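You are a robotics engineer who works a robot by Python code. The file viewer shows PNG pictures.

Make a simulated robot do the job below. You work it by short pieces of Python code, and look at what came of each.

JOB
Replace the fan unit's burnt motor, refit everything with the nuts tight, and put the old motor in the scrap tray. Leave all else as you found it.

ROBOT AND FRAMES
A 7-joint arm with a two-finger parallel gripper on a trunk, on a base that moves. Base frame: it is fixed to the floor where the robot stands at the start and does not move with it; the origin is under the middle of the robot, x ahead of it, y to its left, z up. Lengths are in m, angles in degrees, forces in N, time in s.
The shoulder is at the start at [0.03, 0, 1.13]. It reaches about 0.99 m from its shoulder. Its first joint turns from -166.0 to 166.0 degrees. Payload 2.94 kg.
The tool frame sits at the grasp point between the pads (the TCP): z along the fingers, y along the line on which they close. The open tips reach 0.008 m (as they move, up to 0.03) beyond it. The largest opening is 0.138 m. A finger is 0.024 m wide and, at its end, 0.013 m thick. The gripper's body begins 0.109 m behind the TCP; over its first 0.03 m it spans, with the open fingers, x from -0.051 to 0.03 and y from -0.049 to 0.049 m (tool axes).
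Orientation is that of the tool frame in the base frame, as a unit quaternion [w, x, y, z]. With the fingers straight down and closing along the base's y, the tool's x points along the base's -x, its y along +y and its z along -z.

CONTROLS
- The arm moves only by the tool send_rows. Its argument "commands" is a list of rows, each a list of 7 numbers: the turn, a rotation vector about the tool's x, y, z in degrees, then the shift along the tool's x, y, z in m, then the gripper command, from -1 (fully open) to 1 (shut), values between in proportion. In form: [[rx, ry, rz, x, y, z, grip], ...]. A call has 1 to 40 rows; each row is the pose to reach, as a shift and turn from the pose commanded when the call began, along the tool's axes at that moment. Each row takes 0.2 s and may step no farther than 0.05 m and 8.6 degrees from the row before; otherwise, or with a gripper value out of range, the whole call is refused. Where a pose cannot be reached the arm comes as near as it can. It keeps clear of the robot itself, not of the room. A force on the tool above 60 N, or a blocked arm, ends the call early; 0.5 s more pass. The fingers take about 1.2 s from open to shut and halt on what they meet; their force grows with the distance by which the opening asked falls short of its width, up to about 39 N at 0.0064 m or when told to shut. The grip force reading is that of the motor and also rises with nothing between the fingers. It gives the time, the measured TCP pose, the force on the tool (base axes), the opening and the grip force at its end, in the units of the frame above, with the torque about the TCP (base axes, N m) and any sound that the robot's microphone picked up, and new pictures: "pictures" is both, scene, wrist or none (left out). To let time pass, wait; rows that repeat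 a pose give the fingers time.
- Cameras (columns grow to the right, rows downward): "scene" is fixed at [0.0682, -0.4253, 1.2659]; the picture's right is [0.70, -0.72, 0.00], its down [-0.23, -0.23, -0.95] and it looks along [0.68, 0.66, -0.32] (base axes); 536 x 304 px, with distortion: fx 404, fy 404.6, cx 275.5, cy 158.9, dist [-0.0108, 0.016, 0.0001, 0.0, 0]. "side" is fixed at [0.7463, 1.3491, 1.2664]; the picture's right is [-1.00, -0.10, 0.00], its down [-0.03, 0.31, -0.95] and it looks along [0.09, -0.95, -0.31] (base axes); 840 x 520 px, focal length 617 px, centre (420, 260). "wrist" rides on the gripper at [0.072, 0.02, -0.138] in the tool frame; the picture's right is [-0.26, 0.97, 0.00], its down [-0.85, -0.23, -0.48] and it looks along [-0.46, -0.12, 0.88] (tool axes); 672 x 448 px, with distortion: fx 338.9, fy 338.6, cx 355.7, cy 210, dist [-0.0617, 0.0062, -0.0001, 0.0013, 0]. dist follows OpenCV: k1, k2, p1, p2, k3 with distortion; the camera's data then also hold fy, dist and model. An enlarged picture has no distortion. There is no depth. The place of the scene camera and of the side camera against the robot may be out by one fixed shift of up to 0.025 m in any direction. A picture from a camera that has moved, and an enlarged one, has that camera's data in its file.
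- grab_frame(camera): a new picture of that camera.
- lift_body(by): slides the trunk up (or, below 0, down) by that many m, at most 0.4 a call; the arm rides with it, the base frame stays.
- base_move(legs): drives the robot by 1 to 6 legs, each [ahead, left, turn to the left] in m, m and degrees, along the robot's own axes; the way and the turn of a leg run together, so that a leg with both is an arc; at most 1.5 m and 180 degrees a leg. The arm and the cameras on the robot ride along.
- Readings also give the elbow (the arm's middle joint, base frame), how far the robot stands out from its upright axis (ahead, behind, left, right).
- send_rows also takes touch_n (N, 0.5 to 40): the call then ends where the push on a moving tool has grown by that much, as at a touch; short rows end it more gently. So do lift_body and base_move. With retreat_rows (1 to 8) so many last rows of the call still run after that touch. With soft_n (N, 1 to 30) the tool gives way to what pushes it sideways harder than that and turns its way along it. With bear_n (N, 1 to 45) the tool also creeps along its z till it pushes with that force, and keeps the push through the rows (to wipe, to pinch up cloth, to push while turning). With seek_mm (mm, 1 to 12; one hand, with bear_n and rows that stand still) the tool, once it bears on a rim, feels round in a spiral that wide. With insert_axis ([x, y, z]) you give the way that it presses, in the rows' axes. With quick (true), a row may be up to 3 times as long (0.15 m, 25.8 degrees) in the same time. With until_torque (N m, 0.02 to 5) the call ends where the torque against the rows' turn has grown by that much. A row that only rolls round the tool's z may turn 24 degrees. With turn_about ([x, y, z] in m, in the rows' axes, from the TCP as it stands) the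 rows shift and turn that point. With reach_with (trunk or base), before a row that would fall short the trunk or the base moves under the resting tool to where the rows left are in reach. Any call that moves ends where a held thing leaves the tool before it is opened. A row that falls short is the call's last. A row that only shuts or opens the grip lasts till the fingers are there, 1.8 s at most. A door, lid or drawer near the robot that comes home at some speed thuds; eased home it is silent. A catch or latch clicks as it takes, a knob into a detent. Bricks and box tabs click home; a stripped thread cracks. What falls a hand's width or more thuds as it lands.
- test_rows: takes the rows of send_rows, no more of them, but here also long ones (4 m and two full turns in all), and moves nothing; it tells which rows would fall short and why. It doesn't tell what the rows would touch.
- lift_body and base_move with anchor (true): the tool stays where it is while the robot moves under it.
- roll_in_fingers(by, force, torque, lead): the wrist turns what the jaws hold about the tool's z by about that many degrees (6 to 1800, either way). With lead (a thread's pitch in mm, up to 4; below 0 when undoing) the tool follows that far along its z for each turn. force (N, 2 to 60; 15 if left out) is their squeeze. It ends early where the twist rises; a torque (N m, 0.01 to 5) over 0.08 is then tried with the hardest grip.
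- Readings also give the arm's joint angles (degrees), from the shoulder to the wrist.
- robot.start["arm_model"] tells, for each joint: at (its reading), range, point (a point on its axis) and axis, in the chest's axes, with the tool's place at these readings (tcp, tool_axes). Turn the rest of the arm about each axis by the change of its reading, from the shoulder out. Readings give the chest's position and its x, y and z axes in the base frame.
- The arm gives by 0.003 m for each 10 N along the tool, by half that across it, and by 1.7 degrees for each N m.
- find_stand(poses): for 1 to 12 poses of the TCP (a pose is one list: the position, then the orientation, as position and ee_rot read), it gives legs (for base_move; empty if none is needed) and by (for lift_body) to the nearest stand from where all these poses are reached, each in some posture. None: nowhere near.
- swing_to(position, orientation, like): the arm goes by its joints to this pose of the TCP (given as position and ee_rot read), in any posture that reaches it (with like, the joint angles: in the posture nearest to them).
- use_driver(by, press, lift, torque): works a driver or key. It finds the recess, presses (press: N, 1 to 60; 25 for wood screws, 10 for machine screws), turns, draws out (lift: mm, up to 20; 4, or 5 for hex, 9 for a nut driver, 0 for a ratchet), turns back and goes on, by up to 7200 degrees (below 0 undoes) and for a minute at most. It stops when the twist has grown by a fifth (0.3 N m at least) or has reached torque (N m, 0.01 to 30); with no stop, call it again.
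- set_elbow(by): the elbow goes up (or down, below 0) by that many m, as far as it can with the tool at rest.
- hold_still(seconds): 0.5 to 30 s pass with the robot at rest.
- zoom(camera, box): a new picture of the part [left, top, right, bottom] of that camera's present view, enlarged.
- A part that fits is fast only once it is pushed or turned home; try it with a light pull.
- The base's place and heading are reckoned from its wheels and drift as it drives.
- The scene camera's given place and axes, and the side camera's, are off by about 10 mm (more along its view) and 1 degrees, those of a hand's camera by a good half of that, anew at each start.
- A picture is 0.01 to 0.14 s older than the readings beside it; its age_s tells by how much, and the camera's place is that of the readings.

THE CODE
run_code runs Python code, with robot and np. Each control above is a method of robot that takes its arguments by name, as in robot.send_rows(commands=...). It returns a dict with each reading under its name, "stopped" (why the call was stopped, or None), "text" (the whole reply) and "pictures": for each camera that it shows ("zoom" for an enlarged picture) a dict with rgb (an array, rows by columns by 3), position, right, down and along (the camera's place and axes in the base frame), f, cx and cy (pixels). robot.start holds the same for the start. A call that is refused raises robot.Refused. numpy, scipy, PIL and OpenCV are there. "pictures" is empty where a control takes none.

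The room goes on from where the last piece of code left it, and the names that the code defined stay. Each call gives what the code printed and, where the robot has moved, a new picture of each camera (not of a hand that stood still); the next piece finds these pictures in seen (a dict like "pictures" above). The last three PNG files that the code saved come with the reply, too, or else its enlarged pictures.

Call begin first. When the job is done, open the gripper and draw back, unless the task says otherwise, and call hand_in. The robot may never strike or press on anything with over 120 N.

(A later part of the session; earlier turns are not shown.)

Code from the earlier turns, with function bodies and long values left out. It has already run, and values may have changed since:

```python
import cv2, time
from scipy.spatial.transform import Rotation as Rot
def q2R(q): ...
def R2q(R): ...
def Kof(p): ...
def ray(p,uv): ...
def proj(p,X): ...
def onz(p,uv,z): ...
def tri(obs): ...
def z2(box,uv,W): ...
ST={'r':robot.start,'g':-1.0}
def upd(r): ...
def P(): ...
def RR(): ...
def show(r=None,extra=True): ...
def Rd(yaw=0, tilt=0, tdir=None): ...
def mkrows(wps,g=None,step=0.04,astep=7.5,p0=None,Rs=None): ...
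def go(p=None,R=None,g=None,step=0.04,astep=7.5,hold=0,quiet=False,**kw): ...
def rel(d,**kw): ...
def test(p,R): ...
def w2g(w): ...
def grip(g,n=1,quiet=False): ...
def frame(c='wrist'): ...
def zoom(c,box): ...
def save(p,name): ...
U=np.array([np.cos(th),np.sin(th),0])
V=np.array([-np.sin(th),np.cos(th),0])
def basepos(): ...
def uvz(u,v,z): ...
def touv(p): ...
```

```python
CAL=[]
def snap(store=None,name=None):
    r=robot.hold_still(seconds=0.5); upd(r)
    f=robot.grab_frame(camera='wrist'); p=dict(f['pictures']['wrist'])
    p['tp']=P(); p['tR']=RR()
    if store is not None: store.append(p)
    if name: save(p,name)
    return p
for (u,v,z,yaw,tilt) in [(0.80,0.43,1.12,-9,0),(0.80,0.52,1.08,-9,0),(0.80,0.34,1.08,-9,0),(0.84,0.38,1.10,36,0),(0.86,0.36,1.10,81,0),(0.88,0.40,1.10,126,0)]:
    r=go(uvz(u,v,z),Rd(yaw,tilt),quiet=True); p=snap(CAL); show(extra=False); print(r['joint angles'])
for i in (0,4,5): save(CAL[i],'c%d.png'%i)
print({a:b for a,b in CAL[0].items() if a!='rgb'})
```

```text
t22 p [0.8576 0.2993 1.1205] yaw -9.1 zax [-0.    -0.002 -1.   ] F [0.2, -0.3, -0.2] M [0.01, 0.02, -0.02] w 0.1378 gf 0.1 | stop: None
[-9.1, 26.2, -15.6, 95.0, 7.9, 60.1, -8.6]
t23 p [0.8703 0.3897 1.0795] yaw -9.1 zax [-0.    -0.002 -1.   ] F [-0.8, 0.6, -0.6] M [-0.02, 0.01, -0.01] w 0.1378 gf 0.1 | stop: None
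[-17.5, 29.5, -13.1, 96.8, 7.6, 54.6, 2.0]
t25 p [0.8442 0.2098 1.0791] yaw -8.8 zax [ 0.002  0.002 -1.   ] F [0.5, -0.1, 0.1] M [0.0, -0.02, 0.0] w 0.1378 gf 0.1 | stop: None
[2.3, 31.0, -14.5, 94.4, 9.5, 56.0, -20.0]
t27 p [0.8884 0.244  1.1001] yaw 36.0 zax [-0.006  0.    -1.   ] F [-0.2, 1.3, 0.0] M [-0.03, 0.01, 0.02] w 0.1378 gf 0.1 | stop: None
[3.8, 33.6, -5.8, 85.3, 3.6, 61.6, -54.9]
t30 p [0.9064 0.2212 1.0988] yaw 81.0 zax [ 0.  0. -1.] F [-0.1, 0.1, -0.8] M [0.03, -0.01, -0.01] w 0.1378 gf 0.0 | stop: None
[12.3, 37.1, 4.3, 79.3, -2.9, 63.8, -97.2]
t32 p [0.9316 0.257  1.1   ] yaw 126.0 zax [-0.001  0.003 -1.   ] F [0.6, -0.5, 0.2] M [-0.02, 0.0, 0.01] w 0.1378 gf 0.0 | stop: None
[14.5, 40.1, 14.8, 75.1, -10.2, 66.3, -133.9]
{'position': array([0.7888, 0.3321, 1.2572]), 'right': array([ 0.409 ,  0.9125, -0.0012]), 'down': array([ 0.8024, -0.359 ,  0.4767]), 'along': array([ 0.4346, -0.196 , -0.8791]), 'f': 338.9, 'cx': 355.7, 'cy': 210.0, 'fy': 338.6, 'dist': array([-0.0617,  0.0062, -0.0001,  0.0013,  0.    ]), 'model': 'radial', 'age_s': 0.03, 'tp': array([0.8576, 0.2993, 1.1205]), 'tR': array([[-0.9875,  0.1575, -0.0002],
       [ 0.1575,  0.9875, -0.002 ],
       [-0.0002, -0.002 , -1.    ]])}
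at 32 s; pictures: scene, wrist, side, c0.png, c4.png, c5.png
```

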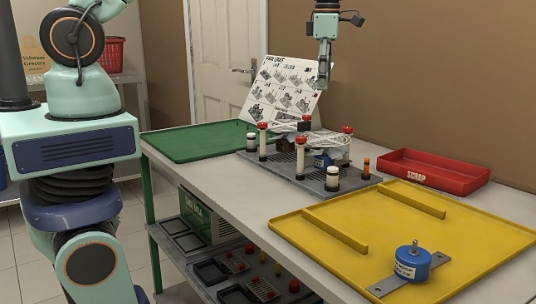

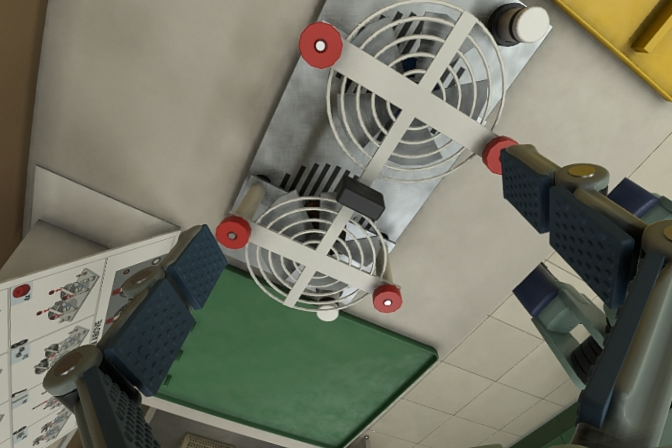

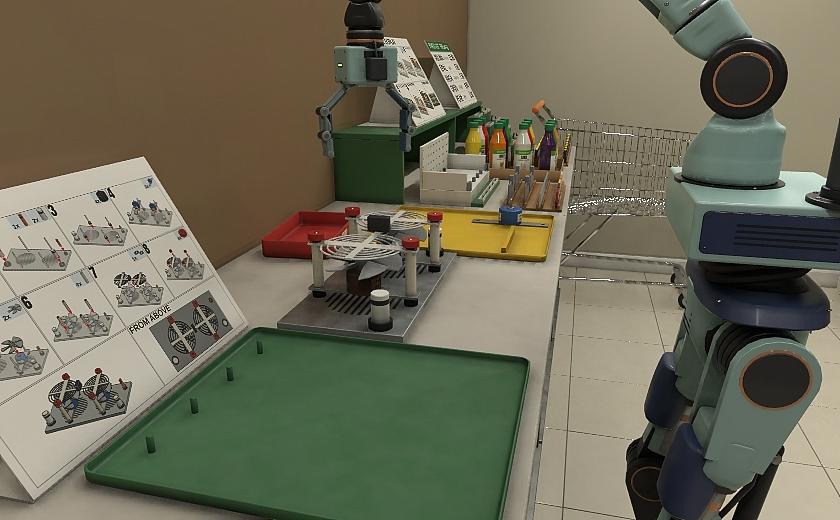

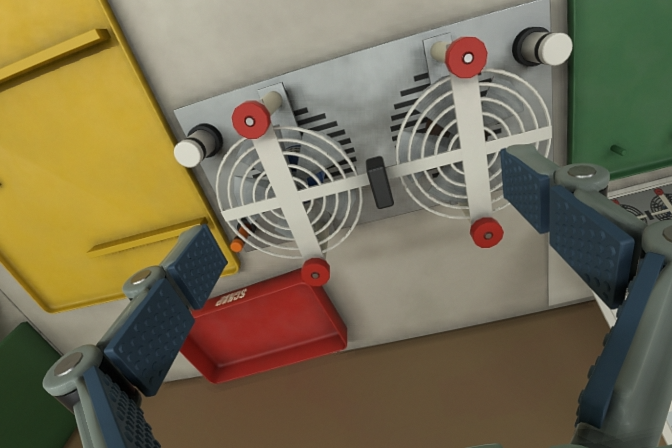

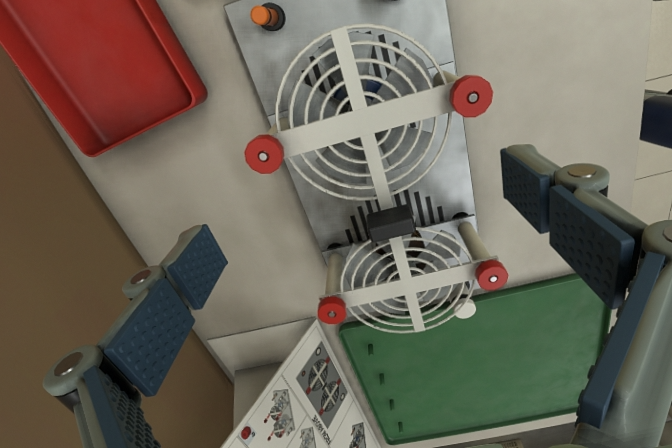

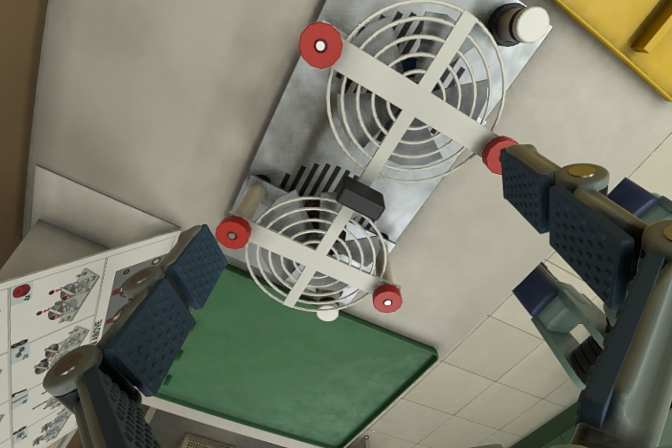

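```python
for (u,v,z,yaw,tilt) in [(0.86,0.42,1.06,81,0),(0.86,0.42,1.12,81,-20),(0.82,0.43,1.08,20,15),(0.84,0.43,1.07,-9,-20),(0.83,0.48,1.08,-54,0),(0.86,0.50,1.08,-99,0),(0.89,0.47,1.10,-140,0),(0.86,0.44,1.13,-99,-18),(0.80,0.43,1.05,-9,0)]:
    if z==1.05: go(uvz(0.82,0.44,1.12),Rd(-30),quiet=True)
    r=go(uvz(u,v,z),Rd(yaw,tilt),quiet=True); p=snap(CAL); show(extra=False)
def redblobs(p,amin=150):
    im=np.asarray(p['rgb']).astype(float)
    m=((im[...,0]-np.maximum(im[...,1],im[...,2]))/(im[...,0]+10)>0.38)&(im[...,1]<1.35*im[...,2]+12)
    m=cv2.morphologyEx(m.astype(np.uint8),cv2.MORPH_OPEN,np.ones((2,2),np.uint8)) if False else m.astype(np.uint8)
    cs,_=cv2.findContours(m,cv2.RETR_EXTERNAL,cv2.CHAIN_APPROX_NONE)
    out=[]
    for c in cs:
        a=cv2.contourArea(c)
        if a<amin: continue
        h=cv2.convexHull(c); M=cv2.moments(h)
        x,y,w,hh=cv2.boundingRect(c)
        edge=x<2 or y<2 or x+w>m.shape[1]-2 or y+hh>m.shape[0]-2
        out.append(dict(c=np.array([M['m10']/M['m00'],M['m01']/M['m00']]),a=M['m00'],sol=a/M['m00'],edge=edge,cont=c))
    return out
NUT0={'LN':uvz(.782,.515,.978),'LF':uvz(.948,.518,.978),'RN':uvz(.78,.34,.978),'RF':uvz(.948,.343,.978)}
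OBS=[]
for i,p in enumerate(CAL):
    bl=redblobs(p)
    for k,X in NUT0.items():
        uv=proj(p,X); dist=np.linalg.norm(X-p['position'])
        b=min(bl,key=lambda b:np.linalg.norm(b['c']-uv))
        if np.linalg.norm(b['c']-uv)<35 and not b['edge']:
            print(i,k,b['c'].round(1),(b['c']-uv).round(1),round(b['sol'],2),'d_eq %.1f'%(2*np.sqrt(b['a']/np.pi)*((X-p['position'])@p['along'])/339*1000))
            OBS.append((i,k,b['c'],b))
```

```text
t34 p [0.9147 0.2805 1.0609] yaw 81.1 zax [ 0.006 -0.    -1.   ] F [-0.1, -1.1, 0.2] M [0.01, -0.02, -0.02] w 0.1378 gf 0.0 | stop: None
t36 p [0.9158 0.2801 1.1185] yaw 81.2 zax [-0.052 -0.335 -0.941] F [1.1, -0.9, 0.5] M [-0.02, 0.02, 0.03] w 0.1378 gf 0.0 | stop: None
t38 p [0.8766 0.2971 1.0819] yaw 19.9 zax [ 0.243  0.085 -0.966] F [0.0, 0.5, -0.9] M [-0.02, -0.01, -0.02] w 0.1378 gf 0.2 | stop: None
t41 p [0.8985 0.2936 1.0694] yaw -9.0 zax [-0.338  0.052 -0.94 ] F [-0.6, 0.0, 0.5] M [0.01, -0.02, 0.0] w 0.1378 gf 0.0 | stop: None
t43 p [0.895  0.3425 1.0809] yaw -54.0 zax [-0.003  0.004 -1.   ] F [0.3, 0.1, 0.7] M [0.02, -0.03, 0.01] w 0.1378 gf 0.1 | stop: None
t45 p [0.9266 0.3606 1.0791] yaw -99.2 zax [ 0.  0. -1.] F [0.4, 0.2, 0.1] M [-0.03, 0.0, -0.01] w 0.1378 gf 0.0 | stop: None
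t48 p [0.9525 0.3242 1.1007] yaw -139.9 zax [-0.002 -0.001 -1.   ] F [0.1, -0.1, 0.0] M [-0.04, -0.05, 0.02] w 0.1378 gf 0.1 | stop: None
t50 p [0.919  0.3012 1.1305] yaw -98.7 zax [ 0.057  0.301 -0.952] F [-0.2, -0.3, -0.6] M [-0.03, -0.03, -0.03] w 0.1378 gf 0.1 | stop: None
t54 p [0.8553 0.3008 1.0489] yaw -9.3 zax [-0.002  0.    -1.   ] F [0.0, 0.4, -0.9] M [-0.02, -0.06, -0.01] w 0.1378 gf 0.0 | stop: None
0 LN [466.  57.] [ 13.4 -24.4] 0.98 d_eq 31.8
0 LF [486.1 232.4] [  8.9 -16.4] 0.98 d_eq 30.4
0 RN [250.8 119.6] [  5.4 -16.3] 0.98 d_eq 31.0
1 LN [351.6  98. ] [ 11.  -26.2] 0.98 d_eq 31.3
1 LF [401.6 279.3] [  7.7 -15.6] 0.98 d_eq 30.3
1 RN [128.6 165.5] [  0.3 -16.4] 0.97 d_eq 32.0
1 RF [215.5 359.5] [-8.7 31.5] 0.86 d_eq 117.8
2 RN [357.2  95.9] [  8.9 -19.6] 0.98 d_eq 31.0
2 RF [405.2 278.1] [  4.8 -13.9] 0.98 d_eq 30.5
3 LN [557.1 147.9] [23.1 -7.8] 0.97 d_eq 27.7
3 LF [437.6 288.1] [17.3 -5.2] 0.97 d_eq 29.5
3 RN [369.   29.1] [21.2 -3. ] 0.98 d_eq 30.3
3 RF [273.3 213.4] [15.3 -5. ] 0.98 d_eq 30.2
4 LN [491.  274.7] [14.8  8. ] 0.98 d_eq 29.0
4 LF [331.6 310. ] [16.8  7.1] 0.98 d_eq 28.9
4 RN [471.   95.6] [16.3 13.2] 0.98 d_eq 29.9
4 RF [263.9 153.9] [19.2  9.1] 0.98 d_eq 29.9
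5 LN [386.8 298. ] [ 1.7 15.1] 0.97 d_eq 27.6
5 LF [233.2 232.1] [ 8.7 20.1] 0.98 d_eq 28.9
5 RN [497.9 153.4] [-8.2 19.3] 0.73 d_eq 24.8
5 RF [320.2  44.6] [ 7.3 28.6] 0.98 d_eq 29.1
6 LN [502.2 250.9] [16.5 10.2] 0.98 d_eq 29.1
6 LF [307.1 294.4] [20.   8.9] 0.97 d_eq 29.1
6 RF [212.5  86. ] [23.  12.5] 0.98 d_eq 30.7
7 LN [499.8 279.6] [16.1 12.8] 0.98 d_eq 29.8
7 LF [324.5 318.1] [17.2 11.5] 0.98 d_eq 29.9
7 RN [457.2  80.6] [13.2 14.1] 0.98 d_eq 29.9
7 RF [269.9 133.9] [15.  10.6] 0.99 d_eq 29.9
8 LN [506.8  65. ] [ 26.7 -17.8] 0.98 d_eq 32.3
8 LF [417.5 233.7] [ 15.  -10.7] 0.98 d_eq 28.9
9 LN [479.6  52.4] [ 13.1 -26.2] 0.98 d_eq 31.2
9 LF [526.  278.9] [ 11.  -22.7] 0.98 d_eq 31.1
9 RN [237.7 123.3] [  7.1 -17.4] 0.98 d_eq 30.6
10 LF [499.6 151.6] [-14.2 -25.3] 0.7 d_eq 27.8
10 RN [220.6 234. ] [ -6.9 -17.2] 0.95 d_eq 22.2
11 LN [217.9 143. ] [-32.8  -9.4] 0.98 d_eq 30.9
11 LF [444.4  76.9] [-30.8 -10.3] 0.98 d_eq 31.2
11 RN [302.1 314. ] [-19.2  -3.9] 0.97 d_eq 29.1
11 RF [473.4 276.8] [-21.   -3.5] 0.97 d_eq 30.3
12 LN [218.3 215.3] [-27.1   6.9] 0.97 d_eq 29.5
12 RN [381.1 297.7] [-21.2   3.2] 0.98 d_eq 28.3
12 RF [491.1 173. ] [-32.9   9. ] 0.89 d_eq 24.1
13 LN [238.8 112.2] [-23.8  -7.7] 0.98 d_eq 30.0
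13 LF [419.4  58.3] [-25.8  -7.4] 0.98 d_eq 30.4
13 RN [295.7 291.3] [-16.7  -6.1] 0.98 d_eq 29.2
13 RF [463.  253.2] [-20.7  -4.9] 0.98 d_eq 30.0
14 LF [517.3 278.9] [ 12.5 -18.5] 0.98 d_eq 30.7
14 RN [221.8 147.4] [  5.3 -20.6] 0.98 d_eq 31.9
at 54 s; pictures: scene, wrist, side
```

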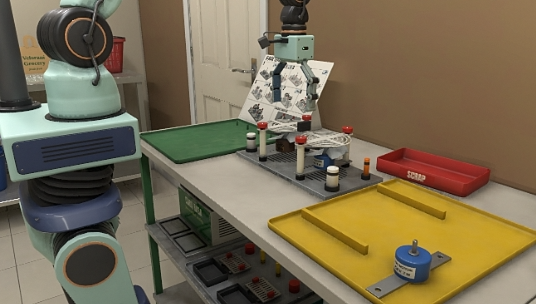

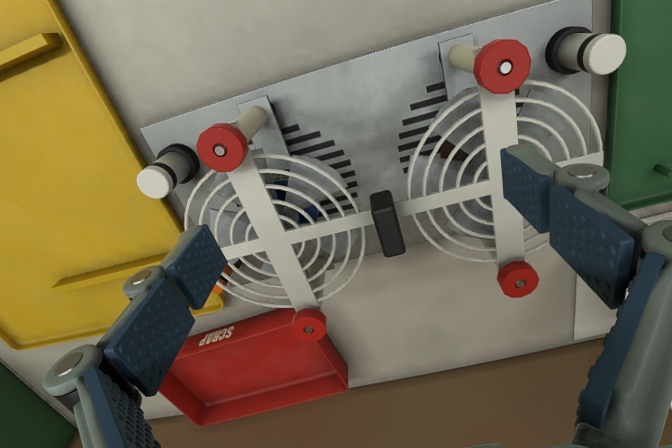

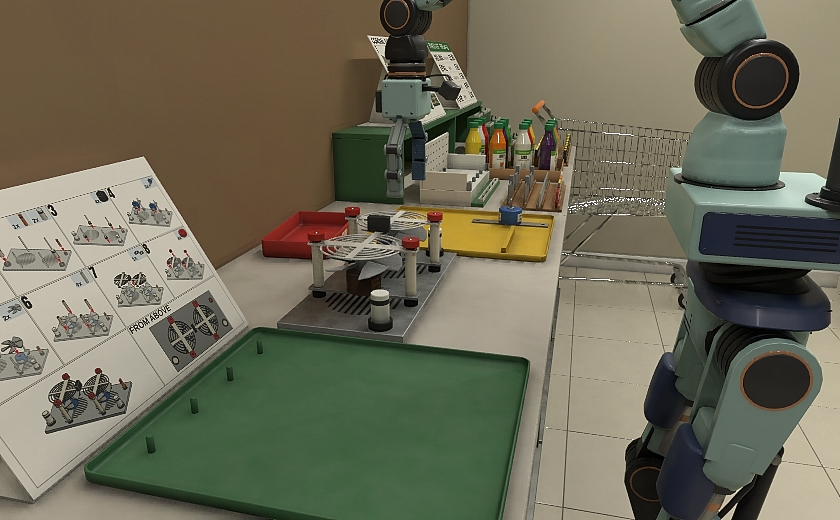

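```python
from scipy.optimize import least_squares
CM=np.array([0.072,0.02,-0.138])
def corr(p,x):
    q=dict(p); Rt=p['tR']; D=Rt@Rot.from_rotvec(x[3:6]).as_matrix()@Rt.T
    q['position']=np.array(p['position'])+Rt@x[:3]
    for k in ('right','down','along'): q[k]=D@np.array(p[k])
    if len(x)>6:
        q['f']=p['f']*(1+x[6]); q['fy']=p.get('fy',p['f'])*(1+x[6])
    return q
bad={(1,'RF'),(5,'RN'),(10,'LF'),(10,'RN'),(12,'RF'),(3,'LN')}
O=[o for o in OBS if (o[0],o[1]) not in bad]
keys=list(NUT0)
def res(x,nf):
    out=[]
    for i,k,c,_ in O:
        j=keys.index(k); out.append(proj(corr(CAL[i],x[:nf]),x[nf+3*j:nf+3*j+3])-c)
    return np.concatenate(out)
for nf in (7,6):
    x0=np.r_[np.zeros(nf),np.concatenate([NUT0[k] for k in keys])]
    s=least_squares(res,x0,args=(nf,),loss='soft_l1',x_scale=0.01)
    e=res(s.x,nf).reshape(-1,2); print('rms',np.sqrt((e**2).mean()),'max',np.abs(e).max())
    cov=np.linalg.inv(s.jac.T@s.jac)*(e**2).mean()
    print('dt',s.x[:3]*1000,'dr',np.degrees(s.x[3:6]),s.x[6:nf],'sd',np.sqrt(np.diag(cov))[:nf+3]*1000)
    NUT={k:s.x[nf+3*j:nf+3*j+3] for j,k in enumerate(keys)}
    for k in keys: print(k,NUT[k],touv(NUT[k]))
HE=s.x[:6]
for i in range(len(CAL)):
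    print(i,[tuple(e[n].round(1)) for n,o in enumerate(O) if o[0]==i].__repr__().replace('np.float64',''))
for a,b in [('LN','LF'),('RN','RF'),('LN','RN'),('LF','RF'),('LN','RF'),('RN','LF')]:
    d=NUT[b]-NUT[a]; print(a,b,np.linalg.norm(d),np.degrees(np.arctan2(d[1],d[0])))
```

```text
rms 0.7618583813278965 max 2.3473679248228834
dt [0.5376 0.122  5.4958] dr [-0.5822 -0.1856 -0.0277] [-0.0064] sd [1.6059 0.9856 2.1564 3.0426 3.2399 3.3977 9.5103 0.4631 0.4966 0.861 ]
LN [0.8394 0.4036 0.974 ] [0.7659 0.5299 0.974 ]
LF [1.0034 0.3791 0.9738] [0.9317 0.5314 0.9738]
RN [0.8133 0.2281 0.9745] [0.7676 0.3526 0.9745]
RF [0.977  0.2033 0.9752] [0.9332 0.3536 0.9752]
rms 0.7629323124604592 max 2.280172723036536
dt [1.4141 0.2916 4.2534] dr [-0.5817 -0.2201 -0.0329] [] sd [0.961  0.9611 1.1207 3.0347 3.1541 3.3949 0.4648 0.4978 0.8481]
LN [0.8394 0.4036 0.9738] [0.7659 0.5299 0.9738]
LF [1.0033 0.379  0.9737] [0.9316 0.5313 0.9737]
RN [0.8133 0.2281 0.9743] [0.7676 0.3526 0.9743]
RF [0.977  0.2033 0.9751] [0.9331 0.3536 0.9751]
0 [((-1.3), (-0.4)), ((-0.7), (0.3)), ((-1.3), (-0.0))]
1 [((-0.2), (-0.1)), ((-0.1), (0.1)), ((0.1), (0.6))]
2 [((0.3), (-0.9)), ((0.6), (0.9))]
3 [((-0.2), (-0.5)), ((-0.2), (-2.3)), ((-1.2), (-0.4))]
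4 [((-0.8), (-0.0)), ((-0.6), (-0.2)), ((-1.5), (0.9)), ((-0.9), (0.5))]
5 [((0.8), (1.2)), ((0.2), (0.4)), ((0.8), (-0.2))]
6 [((1.2), (0.9)), ((0.6), (0.2)), ((0.9), (0.1))]
7 [((1.4), (0.3)), ((0.7), (0.3)), ((1.3), (0.1)), ((0.4), (-0.3))]
8 [((-0.2), (0.2)), ((0.1), (0.8))]
9 [((-0.5), (0.9)), ((-0.5), (0.5)), ((0.3), (0.2))]
10 []
11 [((1.1), (-1.6)), ((-0.0), (-1.6)), ((0.3), (-1.2)), ((0.7), (-0.7))]
12 [((1.0), (-0.2)), ((1.1), (0.1))]
13 [((-0.7), (-1.0)), ((-0.5), (-0.4)), ((-1.2), (-0.4)), ((-0.3), (-0.2))]
14 [((-1.0), (0.3)), ((-0.2), (0.8))]
LN LF 0.1657045395616105 -8.517821073305589
RN RF 0.1655519025654305 -8.637350372749113
LN RN 0.17738853862358067 -98.46992964347056
LF RF 0.17773859301408013 -98.51985168169568
LN RF 0.242994777912652 -55.524842586994
RN LF 0.2426431681613223 38.4581101035509
at 54 s; pictures: none, as the robot has not moved
```

```python
YAW=-8.53
th=np.radians(YAW);U=np.array([np.cos(th),np.sin(th),0]);V=np.array([-np.sin(th),np.cos(th),0])
for k in keys: print(k,touv(NUT[k]))
def wz(box,store=None):
    z=dict(zoom('wrist',box)); z['tp']=P(); z['tR']=RR(); z=corr(z,HE)
    if store is not None: store.append(z)
    return z
def ws(name=None):
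    return corr(snap(name=name),HE)
a=zoom('side',[295,215,435,315]); b=zoom('scene',[240,105,330,175]); c=wz([440,20,560,110])
print({k:v for k,v in a.items() if k!='rgb'}, a['rgb'].shape)
```

```text
LN [0.7703 0.5236 0.9738]
LF [0.936  0.5237 0.9737]
RN [0.7705 0.3462 0.9743]
RF [0.936  0.3459 0.9751]
{'position': array([0.7462, 1.3491, 1.2664]), 'right': array([-0.9955, -0.095 ,  0.    ]), 'down': array([-0.0297,  0.3115, -0.9498]), 'along': array([ 0.0902, -0.9455, -0.3129]), 'f': 3210.5, 'cx': 706.0, 'cy': 234.0, 'age_s': 0.068} (520, 840, 3)
at 54 s; pictures: 098_zoom.png, 099_zoom.png, 100_zoom.png
```

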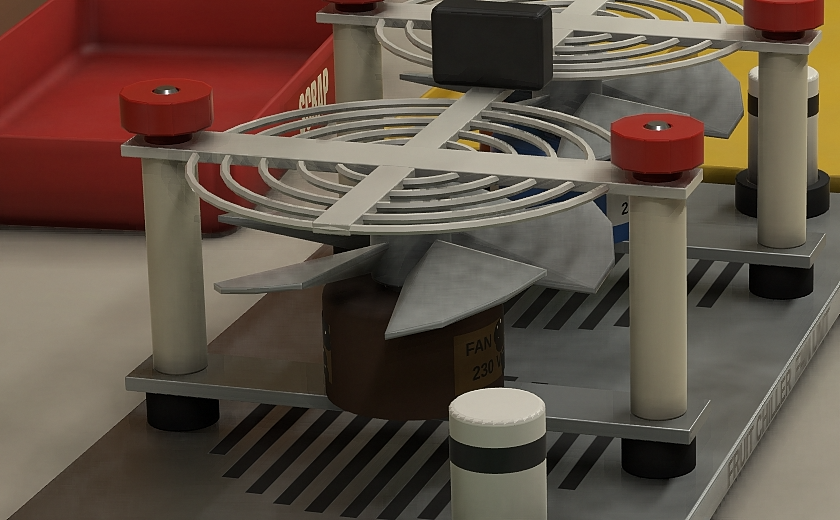

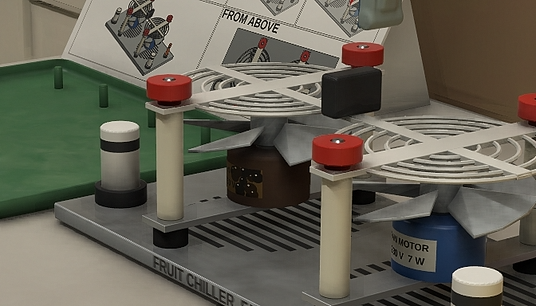

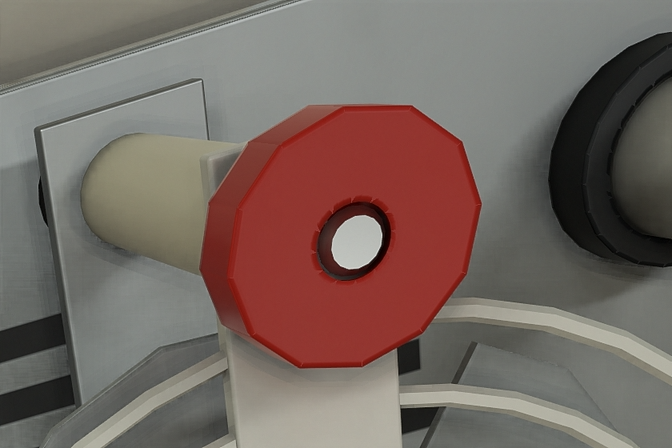

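```python
r=go(uvz(0.64,0.45,1.05),Rd(YAW),quiet=True)
r=go(uvz(0.64,0.45,0.96),Rd(YAW+90))
sdp=seen['side']
c=proj(sdp,P()); print(c)
ims=[];FING={}
for g in (-1,-0.3,0.2,0.55,0.75,1):
    r=grip(g,quiet=True); upd(robot.hold_still(seconds=0.5)); print(g,ST['r']['gripper_width'],ST['r']['gripper_force'],P())
    z=zoom('side',[c[0]-70,c[1]-43,c[0]+70,c[1]+43]); ims.append(z['rgb']); FING[g]=(z,snap())
m=np.vstack([np.hstack(ims[0:2]),np.hstack(ims[2:4]),np.hstack(ims[4:6])]); save(m,'fing.png')
save(np.vstack([np.hstack([FING[g][1]['rgb'] for g in gs]) for gs in ((0.2,0.55),(0.75,1))]),'fingw.png')
```

```text
t58 p [0.6987 0.3469 0.9616] yaw 81.5 zax [-0.007 -0.004 -1.   ] F [-0.5, 0.7, -0.1] M [0.01, -0.03, 0.01] w 0.1378 gf 0.1 | stop: None
    joints allow a turn about the tool's z of [320.0, -140.0]
    stops so far 1
[504.7014 247.3535]
-1 0.1378 0.2 [0.6987 0.347  0.9616]
-0.3 0.0894 0.4 [0.6988 0.3469 0.9616]
0.2 0.0549 0.1 [0.6988 0.3469 0.9616]
0.55 0.0308 0.1 [0.6987 0.3469 0.9616]
0.75 0.0176 0.2 [0.6987 0.3469 0.9616]
1 0.0 30.6 [0.6988 0.3469 0.9616]
at 68 s; pictures: scene, wrist, side, fing.png, fingw.png
```

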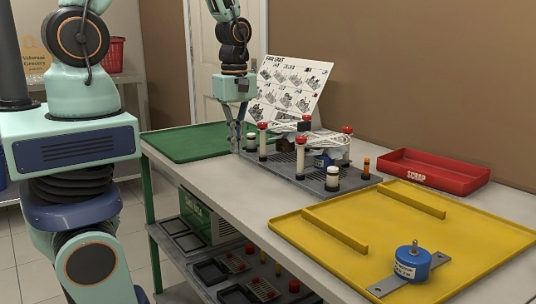

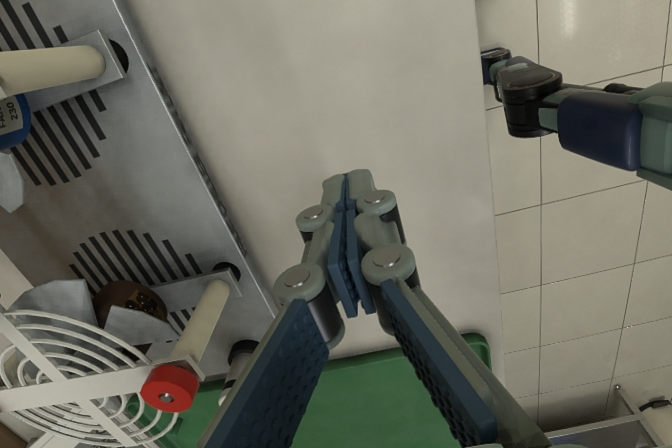

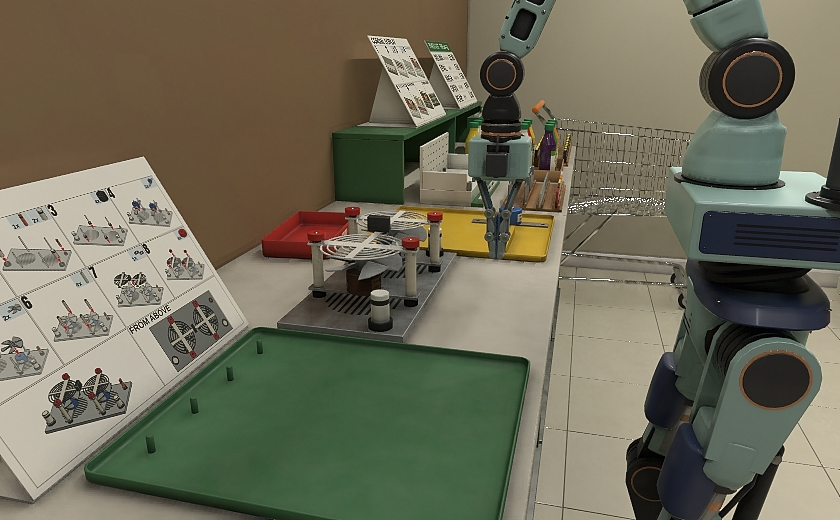

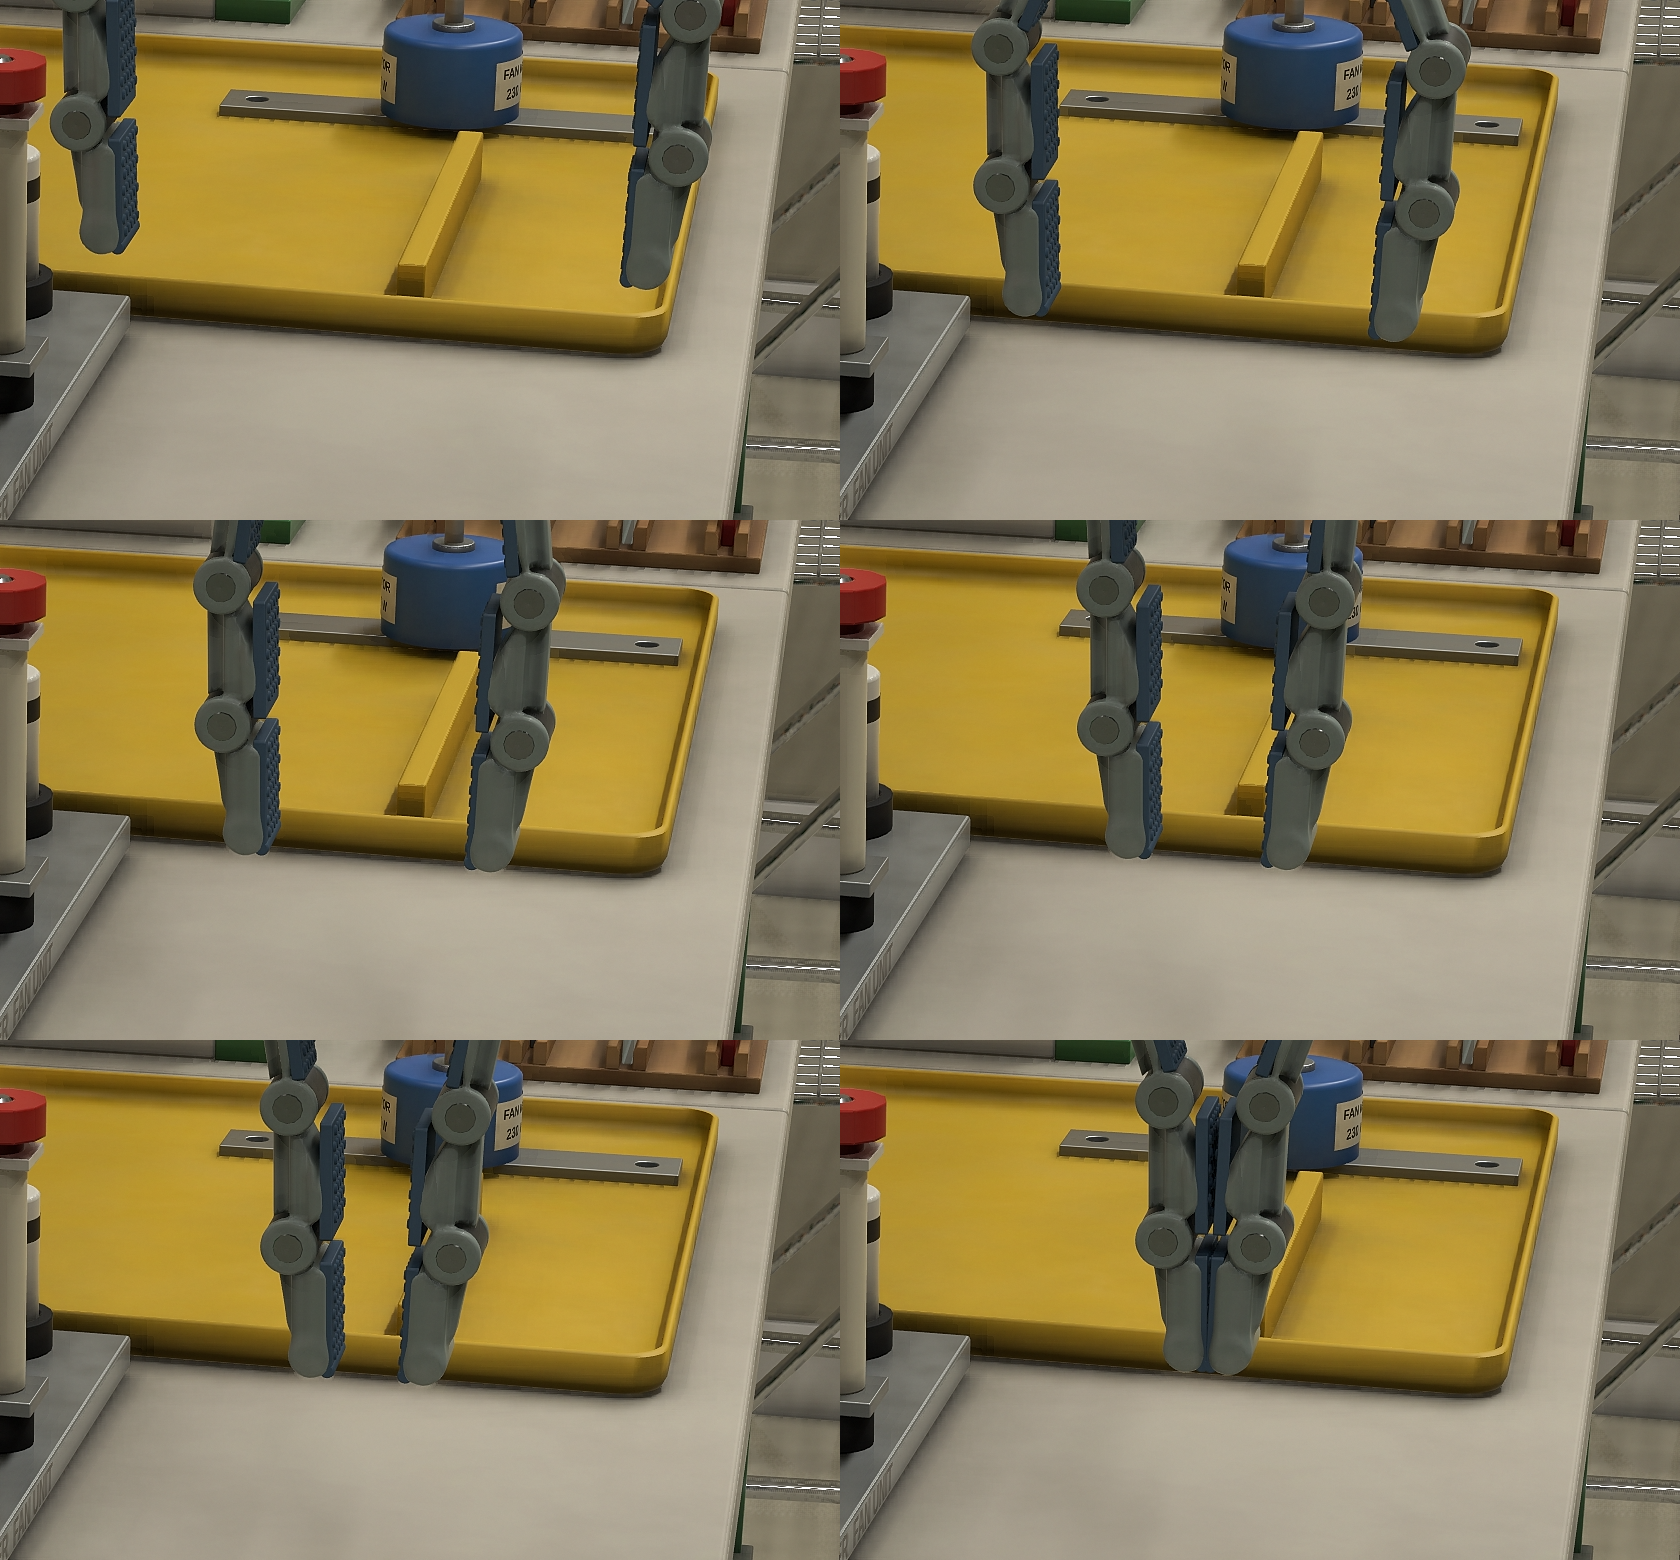

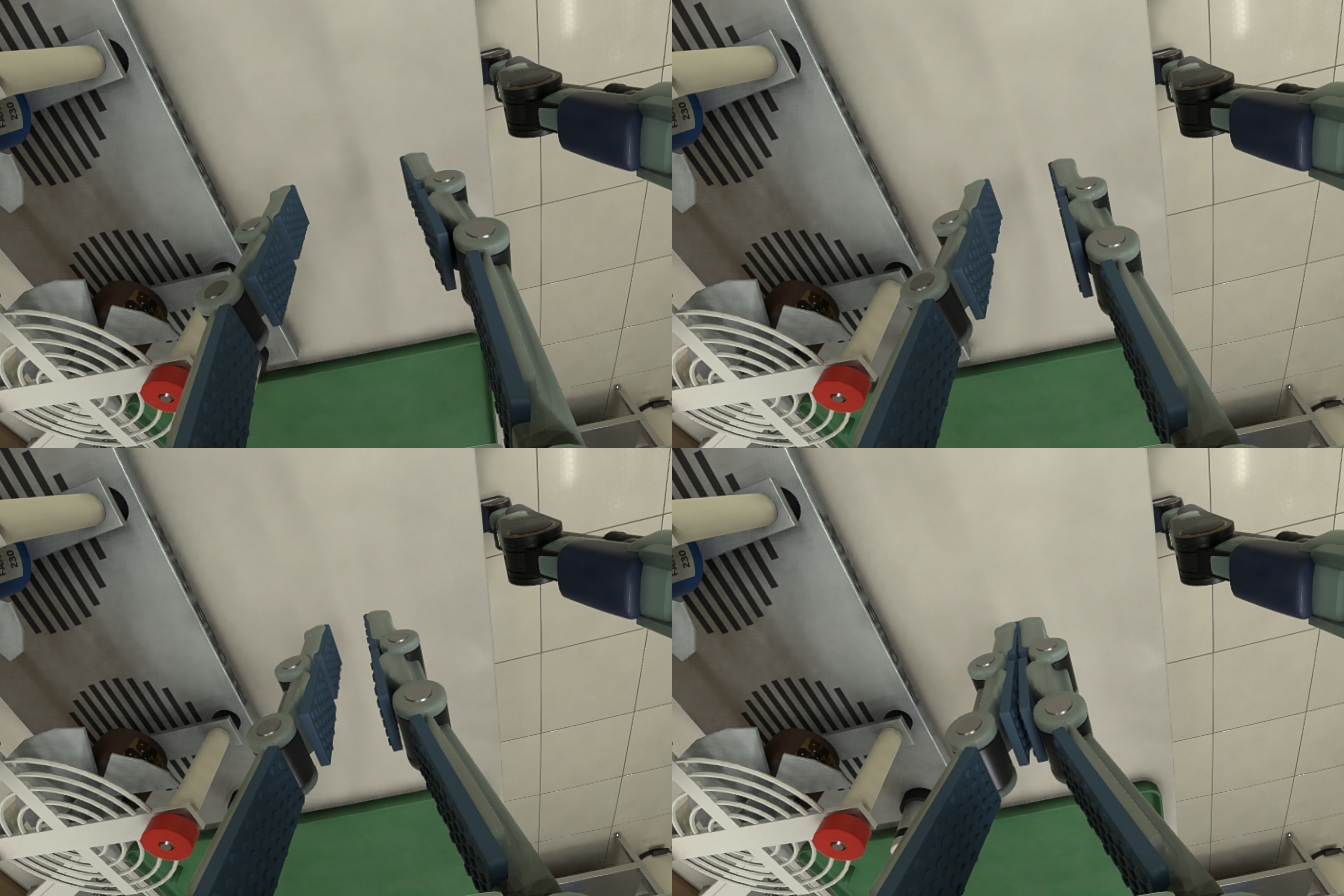

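```python
grip(0.55,quiet=True)
r=go(uvz(0.64,0.45,0.905),Rd(YAW+90))
r=go(uvz(0.64,0.45,0.865),Rd(YAW+90),step=0.002,touch_n=3)
print(r['text'])
r=upd(robot.hold_still(seconds=0.5)); show()
r=go(uvz(0.64,0.45,0.93),Rd(YAW+90))
```

```text
t69 p [0.701  0.352  0.9043] yaw 81.5 zax [-0.004  0.002 -1.   ] F [-0.2, 0.4, -0.4] M [-0.04, -0.01, 0.0] w 0.0306 gf 0.1 | stop: None
    joints allow a turn about the tool's z of [330.0, -150.0]
    stops so far 1
t73 p [0.6999 0.3487 0.8811] yaw 81.5 zax [ 0.001 -0.002 -1.   ] F [0.8, 0.4, 1.2] M [0.01, -0.01, -0.01] w 0.0306 gf 0.0 | stop: stopped in row 15: the force on the tool changed by as much as was asked; the commanded pose now lies on the row's line, as far along as the tool got
    joints allow a turn about the tool's z of [330.0, -150.0]
    stops so far 1
    stopped in row 15 the force on the tool changed by as much as was asked; the commanded pose now lies on the row's line, as far along as the tool got
time_s: 72.8
position: [0.6999, 0.3487, 0.8811]
ee_rot: [0.0, -0.653, 0.758, -0.001]
ft_force: [0.8, 0.4, 1.2]
moment: [0.01, -0.01, -0.01]
gripper_width: 0.0306
gripper_force: 0.0
joint angles: [0.7, 38.1, 1.1, 132.5, -4.2, 9.3, -85.8]
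elbow: [0.6081, 0.36, 1.4908]
joints allow a turn about the tool's z of: [330.0, -150.0]
trunk travel left (down, up): [-0.45, 0.004]
robot x, y, heading: [0.332, 0.4049, -8.4]
stands out: [0.418, 0.283, 0.283, 0.283]
chest position: [0.3337, 0.4034, 1.2293]
chest axes: [[0.9886, -0.1503, 0.0001], [0.1503, 0.9886, 0.0], [-0.0001, 0.0, 1.0]]
stops so far: 1
stopped in row 15: the force on the tool changed by as much as was asked; the commanded pose now lies on the row's line, as far along as the tool got
t73 p [0.6999 0.3487 0.8811] yaw 81.5 zax [ 0.001 -0.002 -1.   ] F [-0.3, -0.8, 0.6] M [-0.01, 0.02, 0.0] w 0.0306 gf 0.1 | stop: None
    mean force [-0.17, -0.24, 0.21]
    stops so far 1
t74 p [0.6993 0.3507 0.9287] yaw 81.5 zax [ 0.003 -0.003 -1.   ] F [0.4, -0.2, -0.2] M [0.01, 0.01, -0.02] w 0.0306 gf 0.0 | stop: None
    joints allow a turn about the tool's z of [330.0, -150.0]
    stops so far 1
at 74 s; pictures: scene, wrist, side
```

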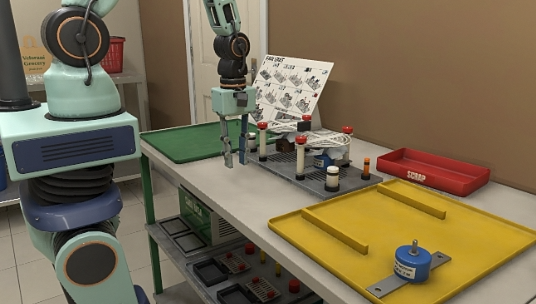

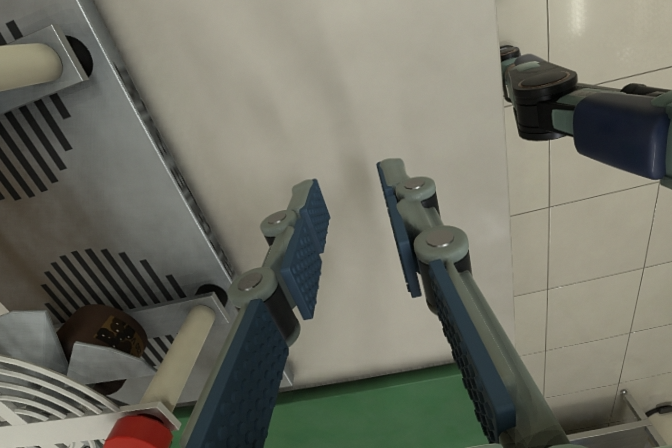

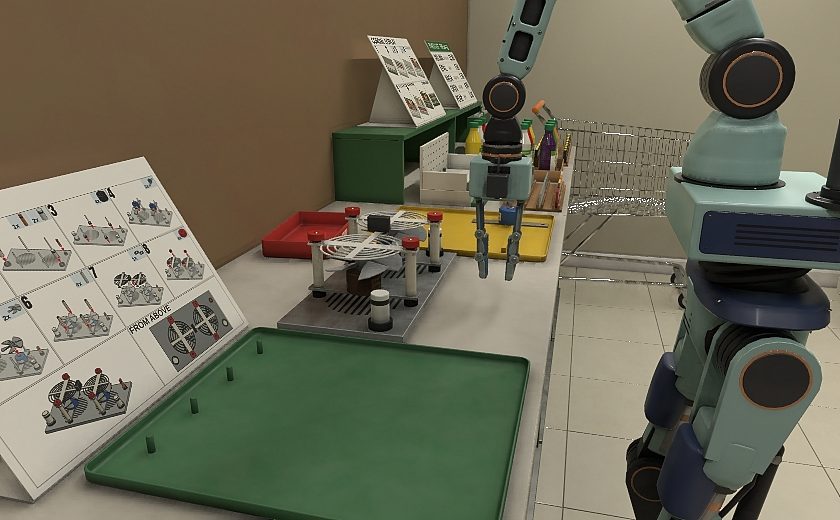

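```python
def show(r=None,extra=True):
    r=r or ST['r']
    R=q2R(r['ee_rot'])
    yaw=np.degrees(np.arctan2(-R[1,0],-R[0,0]))
    print('t%.0f'%r['time_s'],'uvz',touv(r['position']),'yaw %.1f'%(yaw-YAW),'zax',touv(R[:,2]).round(3),'F',touv(r['ft_force']).round(1),'M',touv(r['moment']).round(2),'w',r['gripper_width'],'gf',r['gripper_force'],'j7',r['joint angles'][6],('| STOP: '+r['stopped'][:150]) if r['stopped'] else '')
    if extra:
        for k in r:
            if k not in ('stopped','text','time_s','position','ee_rot','ft_force','moment','gripper_width','gripper_force','joint angles','elbow','trunk travel left (down, up)','robot x, y, heading','stands out','chest position','chest axes','pictures','arm_model','stops so far',"joints allow a turn about the tool's z of") and not k.startswith('stopped in'):
                print('   ',k,touv(r[k]).round(2) if k=='mean force' else r[k])
def Ry(yaw=0,tilt=0,tdir=None): return Rd(YAW+yaw,tilt,None if tdir is None else YAW+tdir)
def fine(p,R,tol=0.0004,atol=0.25,n=4,quiet=False):
    for i in range(n):
        e=np.linalg.norm(np.array(p)-P()); a=np.degrees(np.linalg.norm(Rot.from_matrix(RR().T@R).as_rotvec()))
        if e<tol and a<atol: break
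        r=go(p,R,quiet=True,hold=1)
        if r['stopped']: break
    if not quiet: show()
SV=[]
grip(-1,quiet=True)
go(uvz(0.66,0.50,1.06),Ry(45),quiet=True)
go(uvz(0.80,0.72,1.02),Ry(0),quiet=True); g1=ws('g1.png'); show()
go(uvz(0.86,0.68,1.00),Ry(30),quiet=True); g2=ws('g2.png'); show()
go(uvz(0.74,0.80,0.98),Ry(-20),quiet=True); g3=ws('g3.png'); show()
```

```text
t80 uvz [0.7995 0.721  1.0198] yaw 0.2 zax [-0.002 -0.    -1.   ] F [ 0.5 -0.5  0.8] M [ 0.01  0.01 -0.02] w 0.1374 gf 0.0 j7 21.7 
    mean force [ 0.17  0.14 -0.16]
t81 uvz [0.8599 0.6804 0.9982] yaw 30.0 zax [-0.001  0.004 -1.   ] F [-0.7  0.7  0.1] M [-0.    0.03 -0.02] w 0.1374 gf 0.0 j7 -10.0 
    mean force [-0.03 -0.13 -0.12]
t84 uvz [0.7383 0.7993 0.9804] yaw -20.0 zax [ 0.  0. -1.] F [0.3 0.  1. ] M [ 0.02 -0.02  0.03] w 0.1374 gf 0.0 j7 47.5 
    mean force [ 0.05 -0.06 -0.34]
at 83 s; pictures: scene, wrist, side, g1.png, g2.png, g3.png
```

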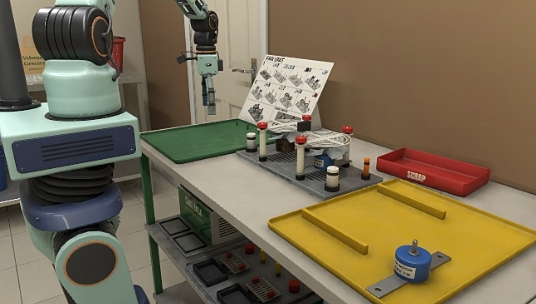

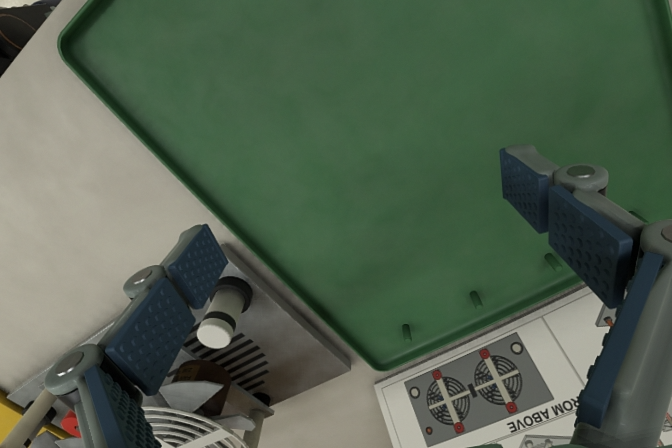

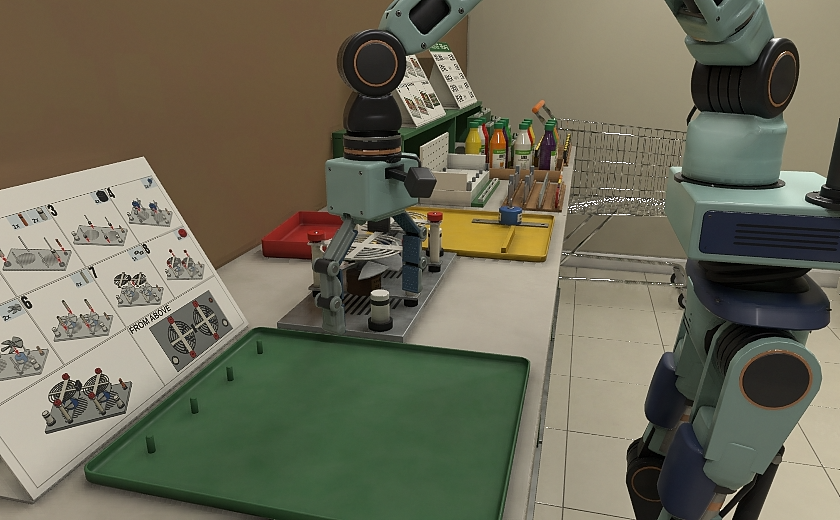

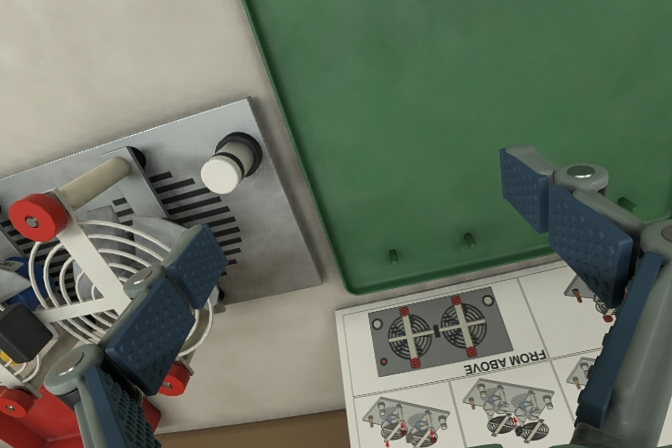

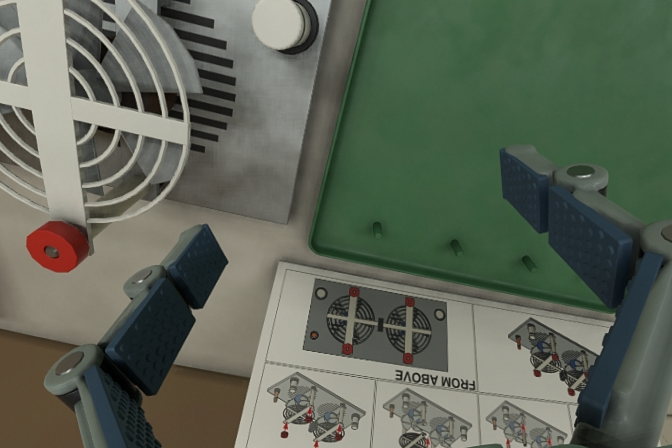

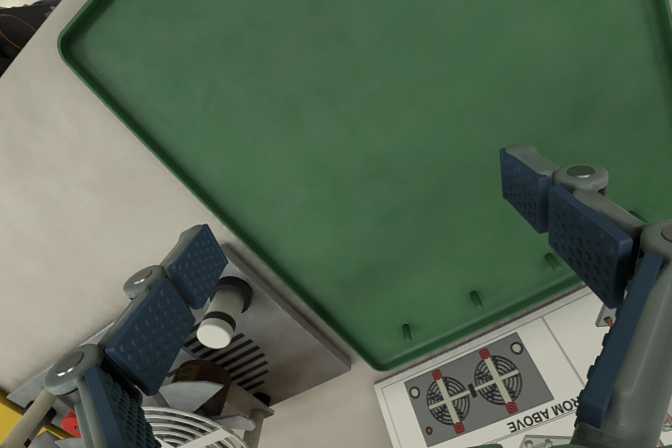

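```python
pz1=wz([380,270,500,350])
go(uvz(0.80,0.78,1.06),Ry(15,25),quiet=True); show()
s1=ws('s1.png')
go(uvz(0.90,0.72,1.02),Ry(15),quiet=True); show()
g4=ws('g4.png')
pz2=wz([300,130,480,250]); save(pz1,'pz1.png'); save(pz2,'pz2.png')
```

```text
t85 uvz [0.8032 0.7813 1.0596] yaw 15.0 zax [ 0.405  0.104 -0.908] F [ 0.4  0.4 -0.1] M [-0.04  0.04 -0.01] w 0.1374 gf 0.1 j7 24.2 
t87 uvz [0.8977 0.7188 1.0196] yaw 15.2 zax [-0.004  0.001 -1.   ] F [-0.9 -0.2  0.8] M [-0.   -0.05  0.01] w 0.1374 gf 0.1 j7 6.2
at 87 s; pictures: scene, wrist, side, g4.png, pz1.png, pz2.png
```

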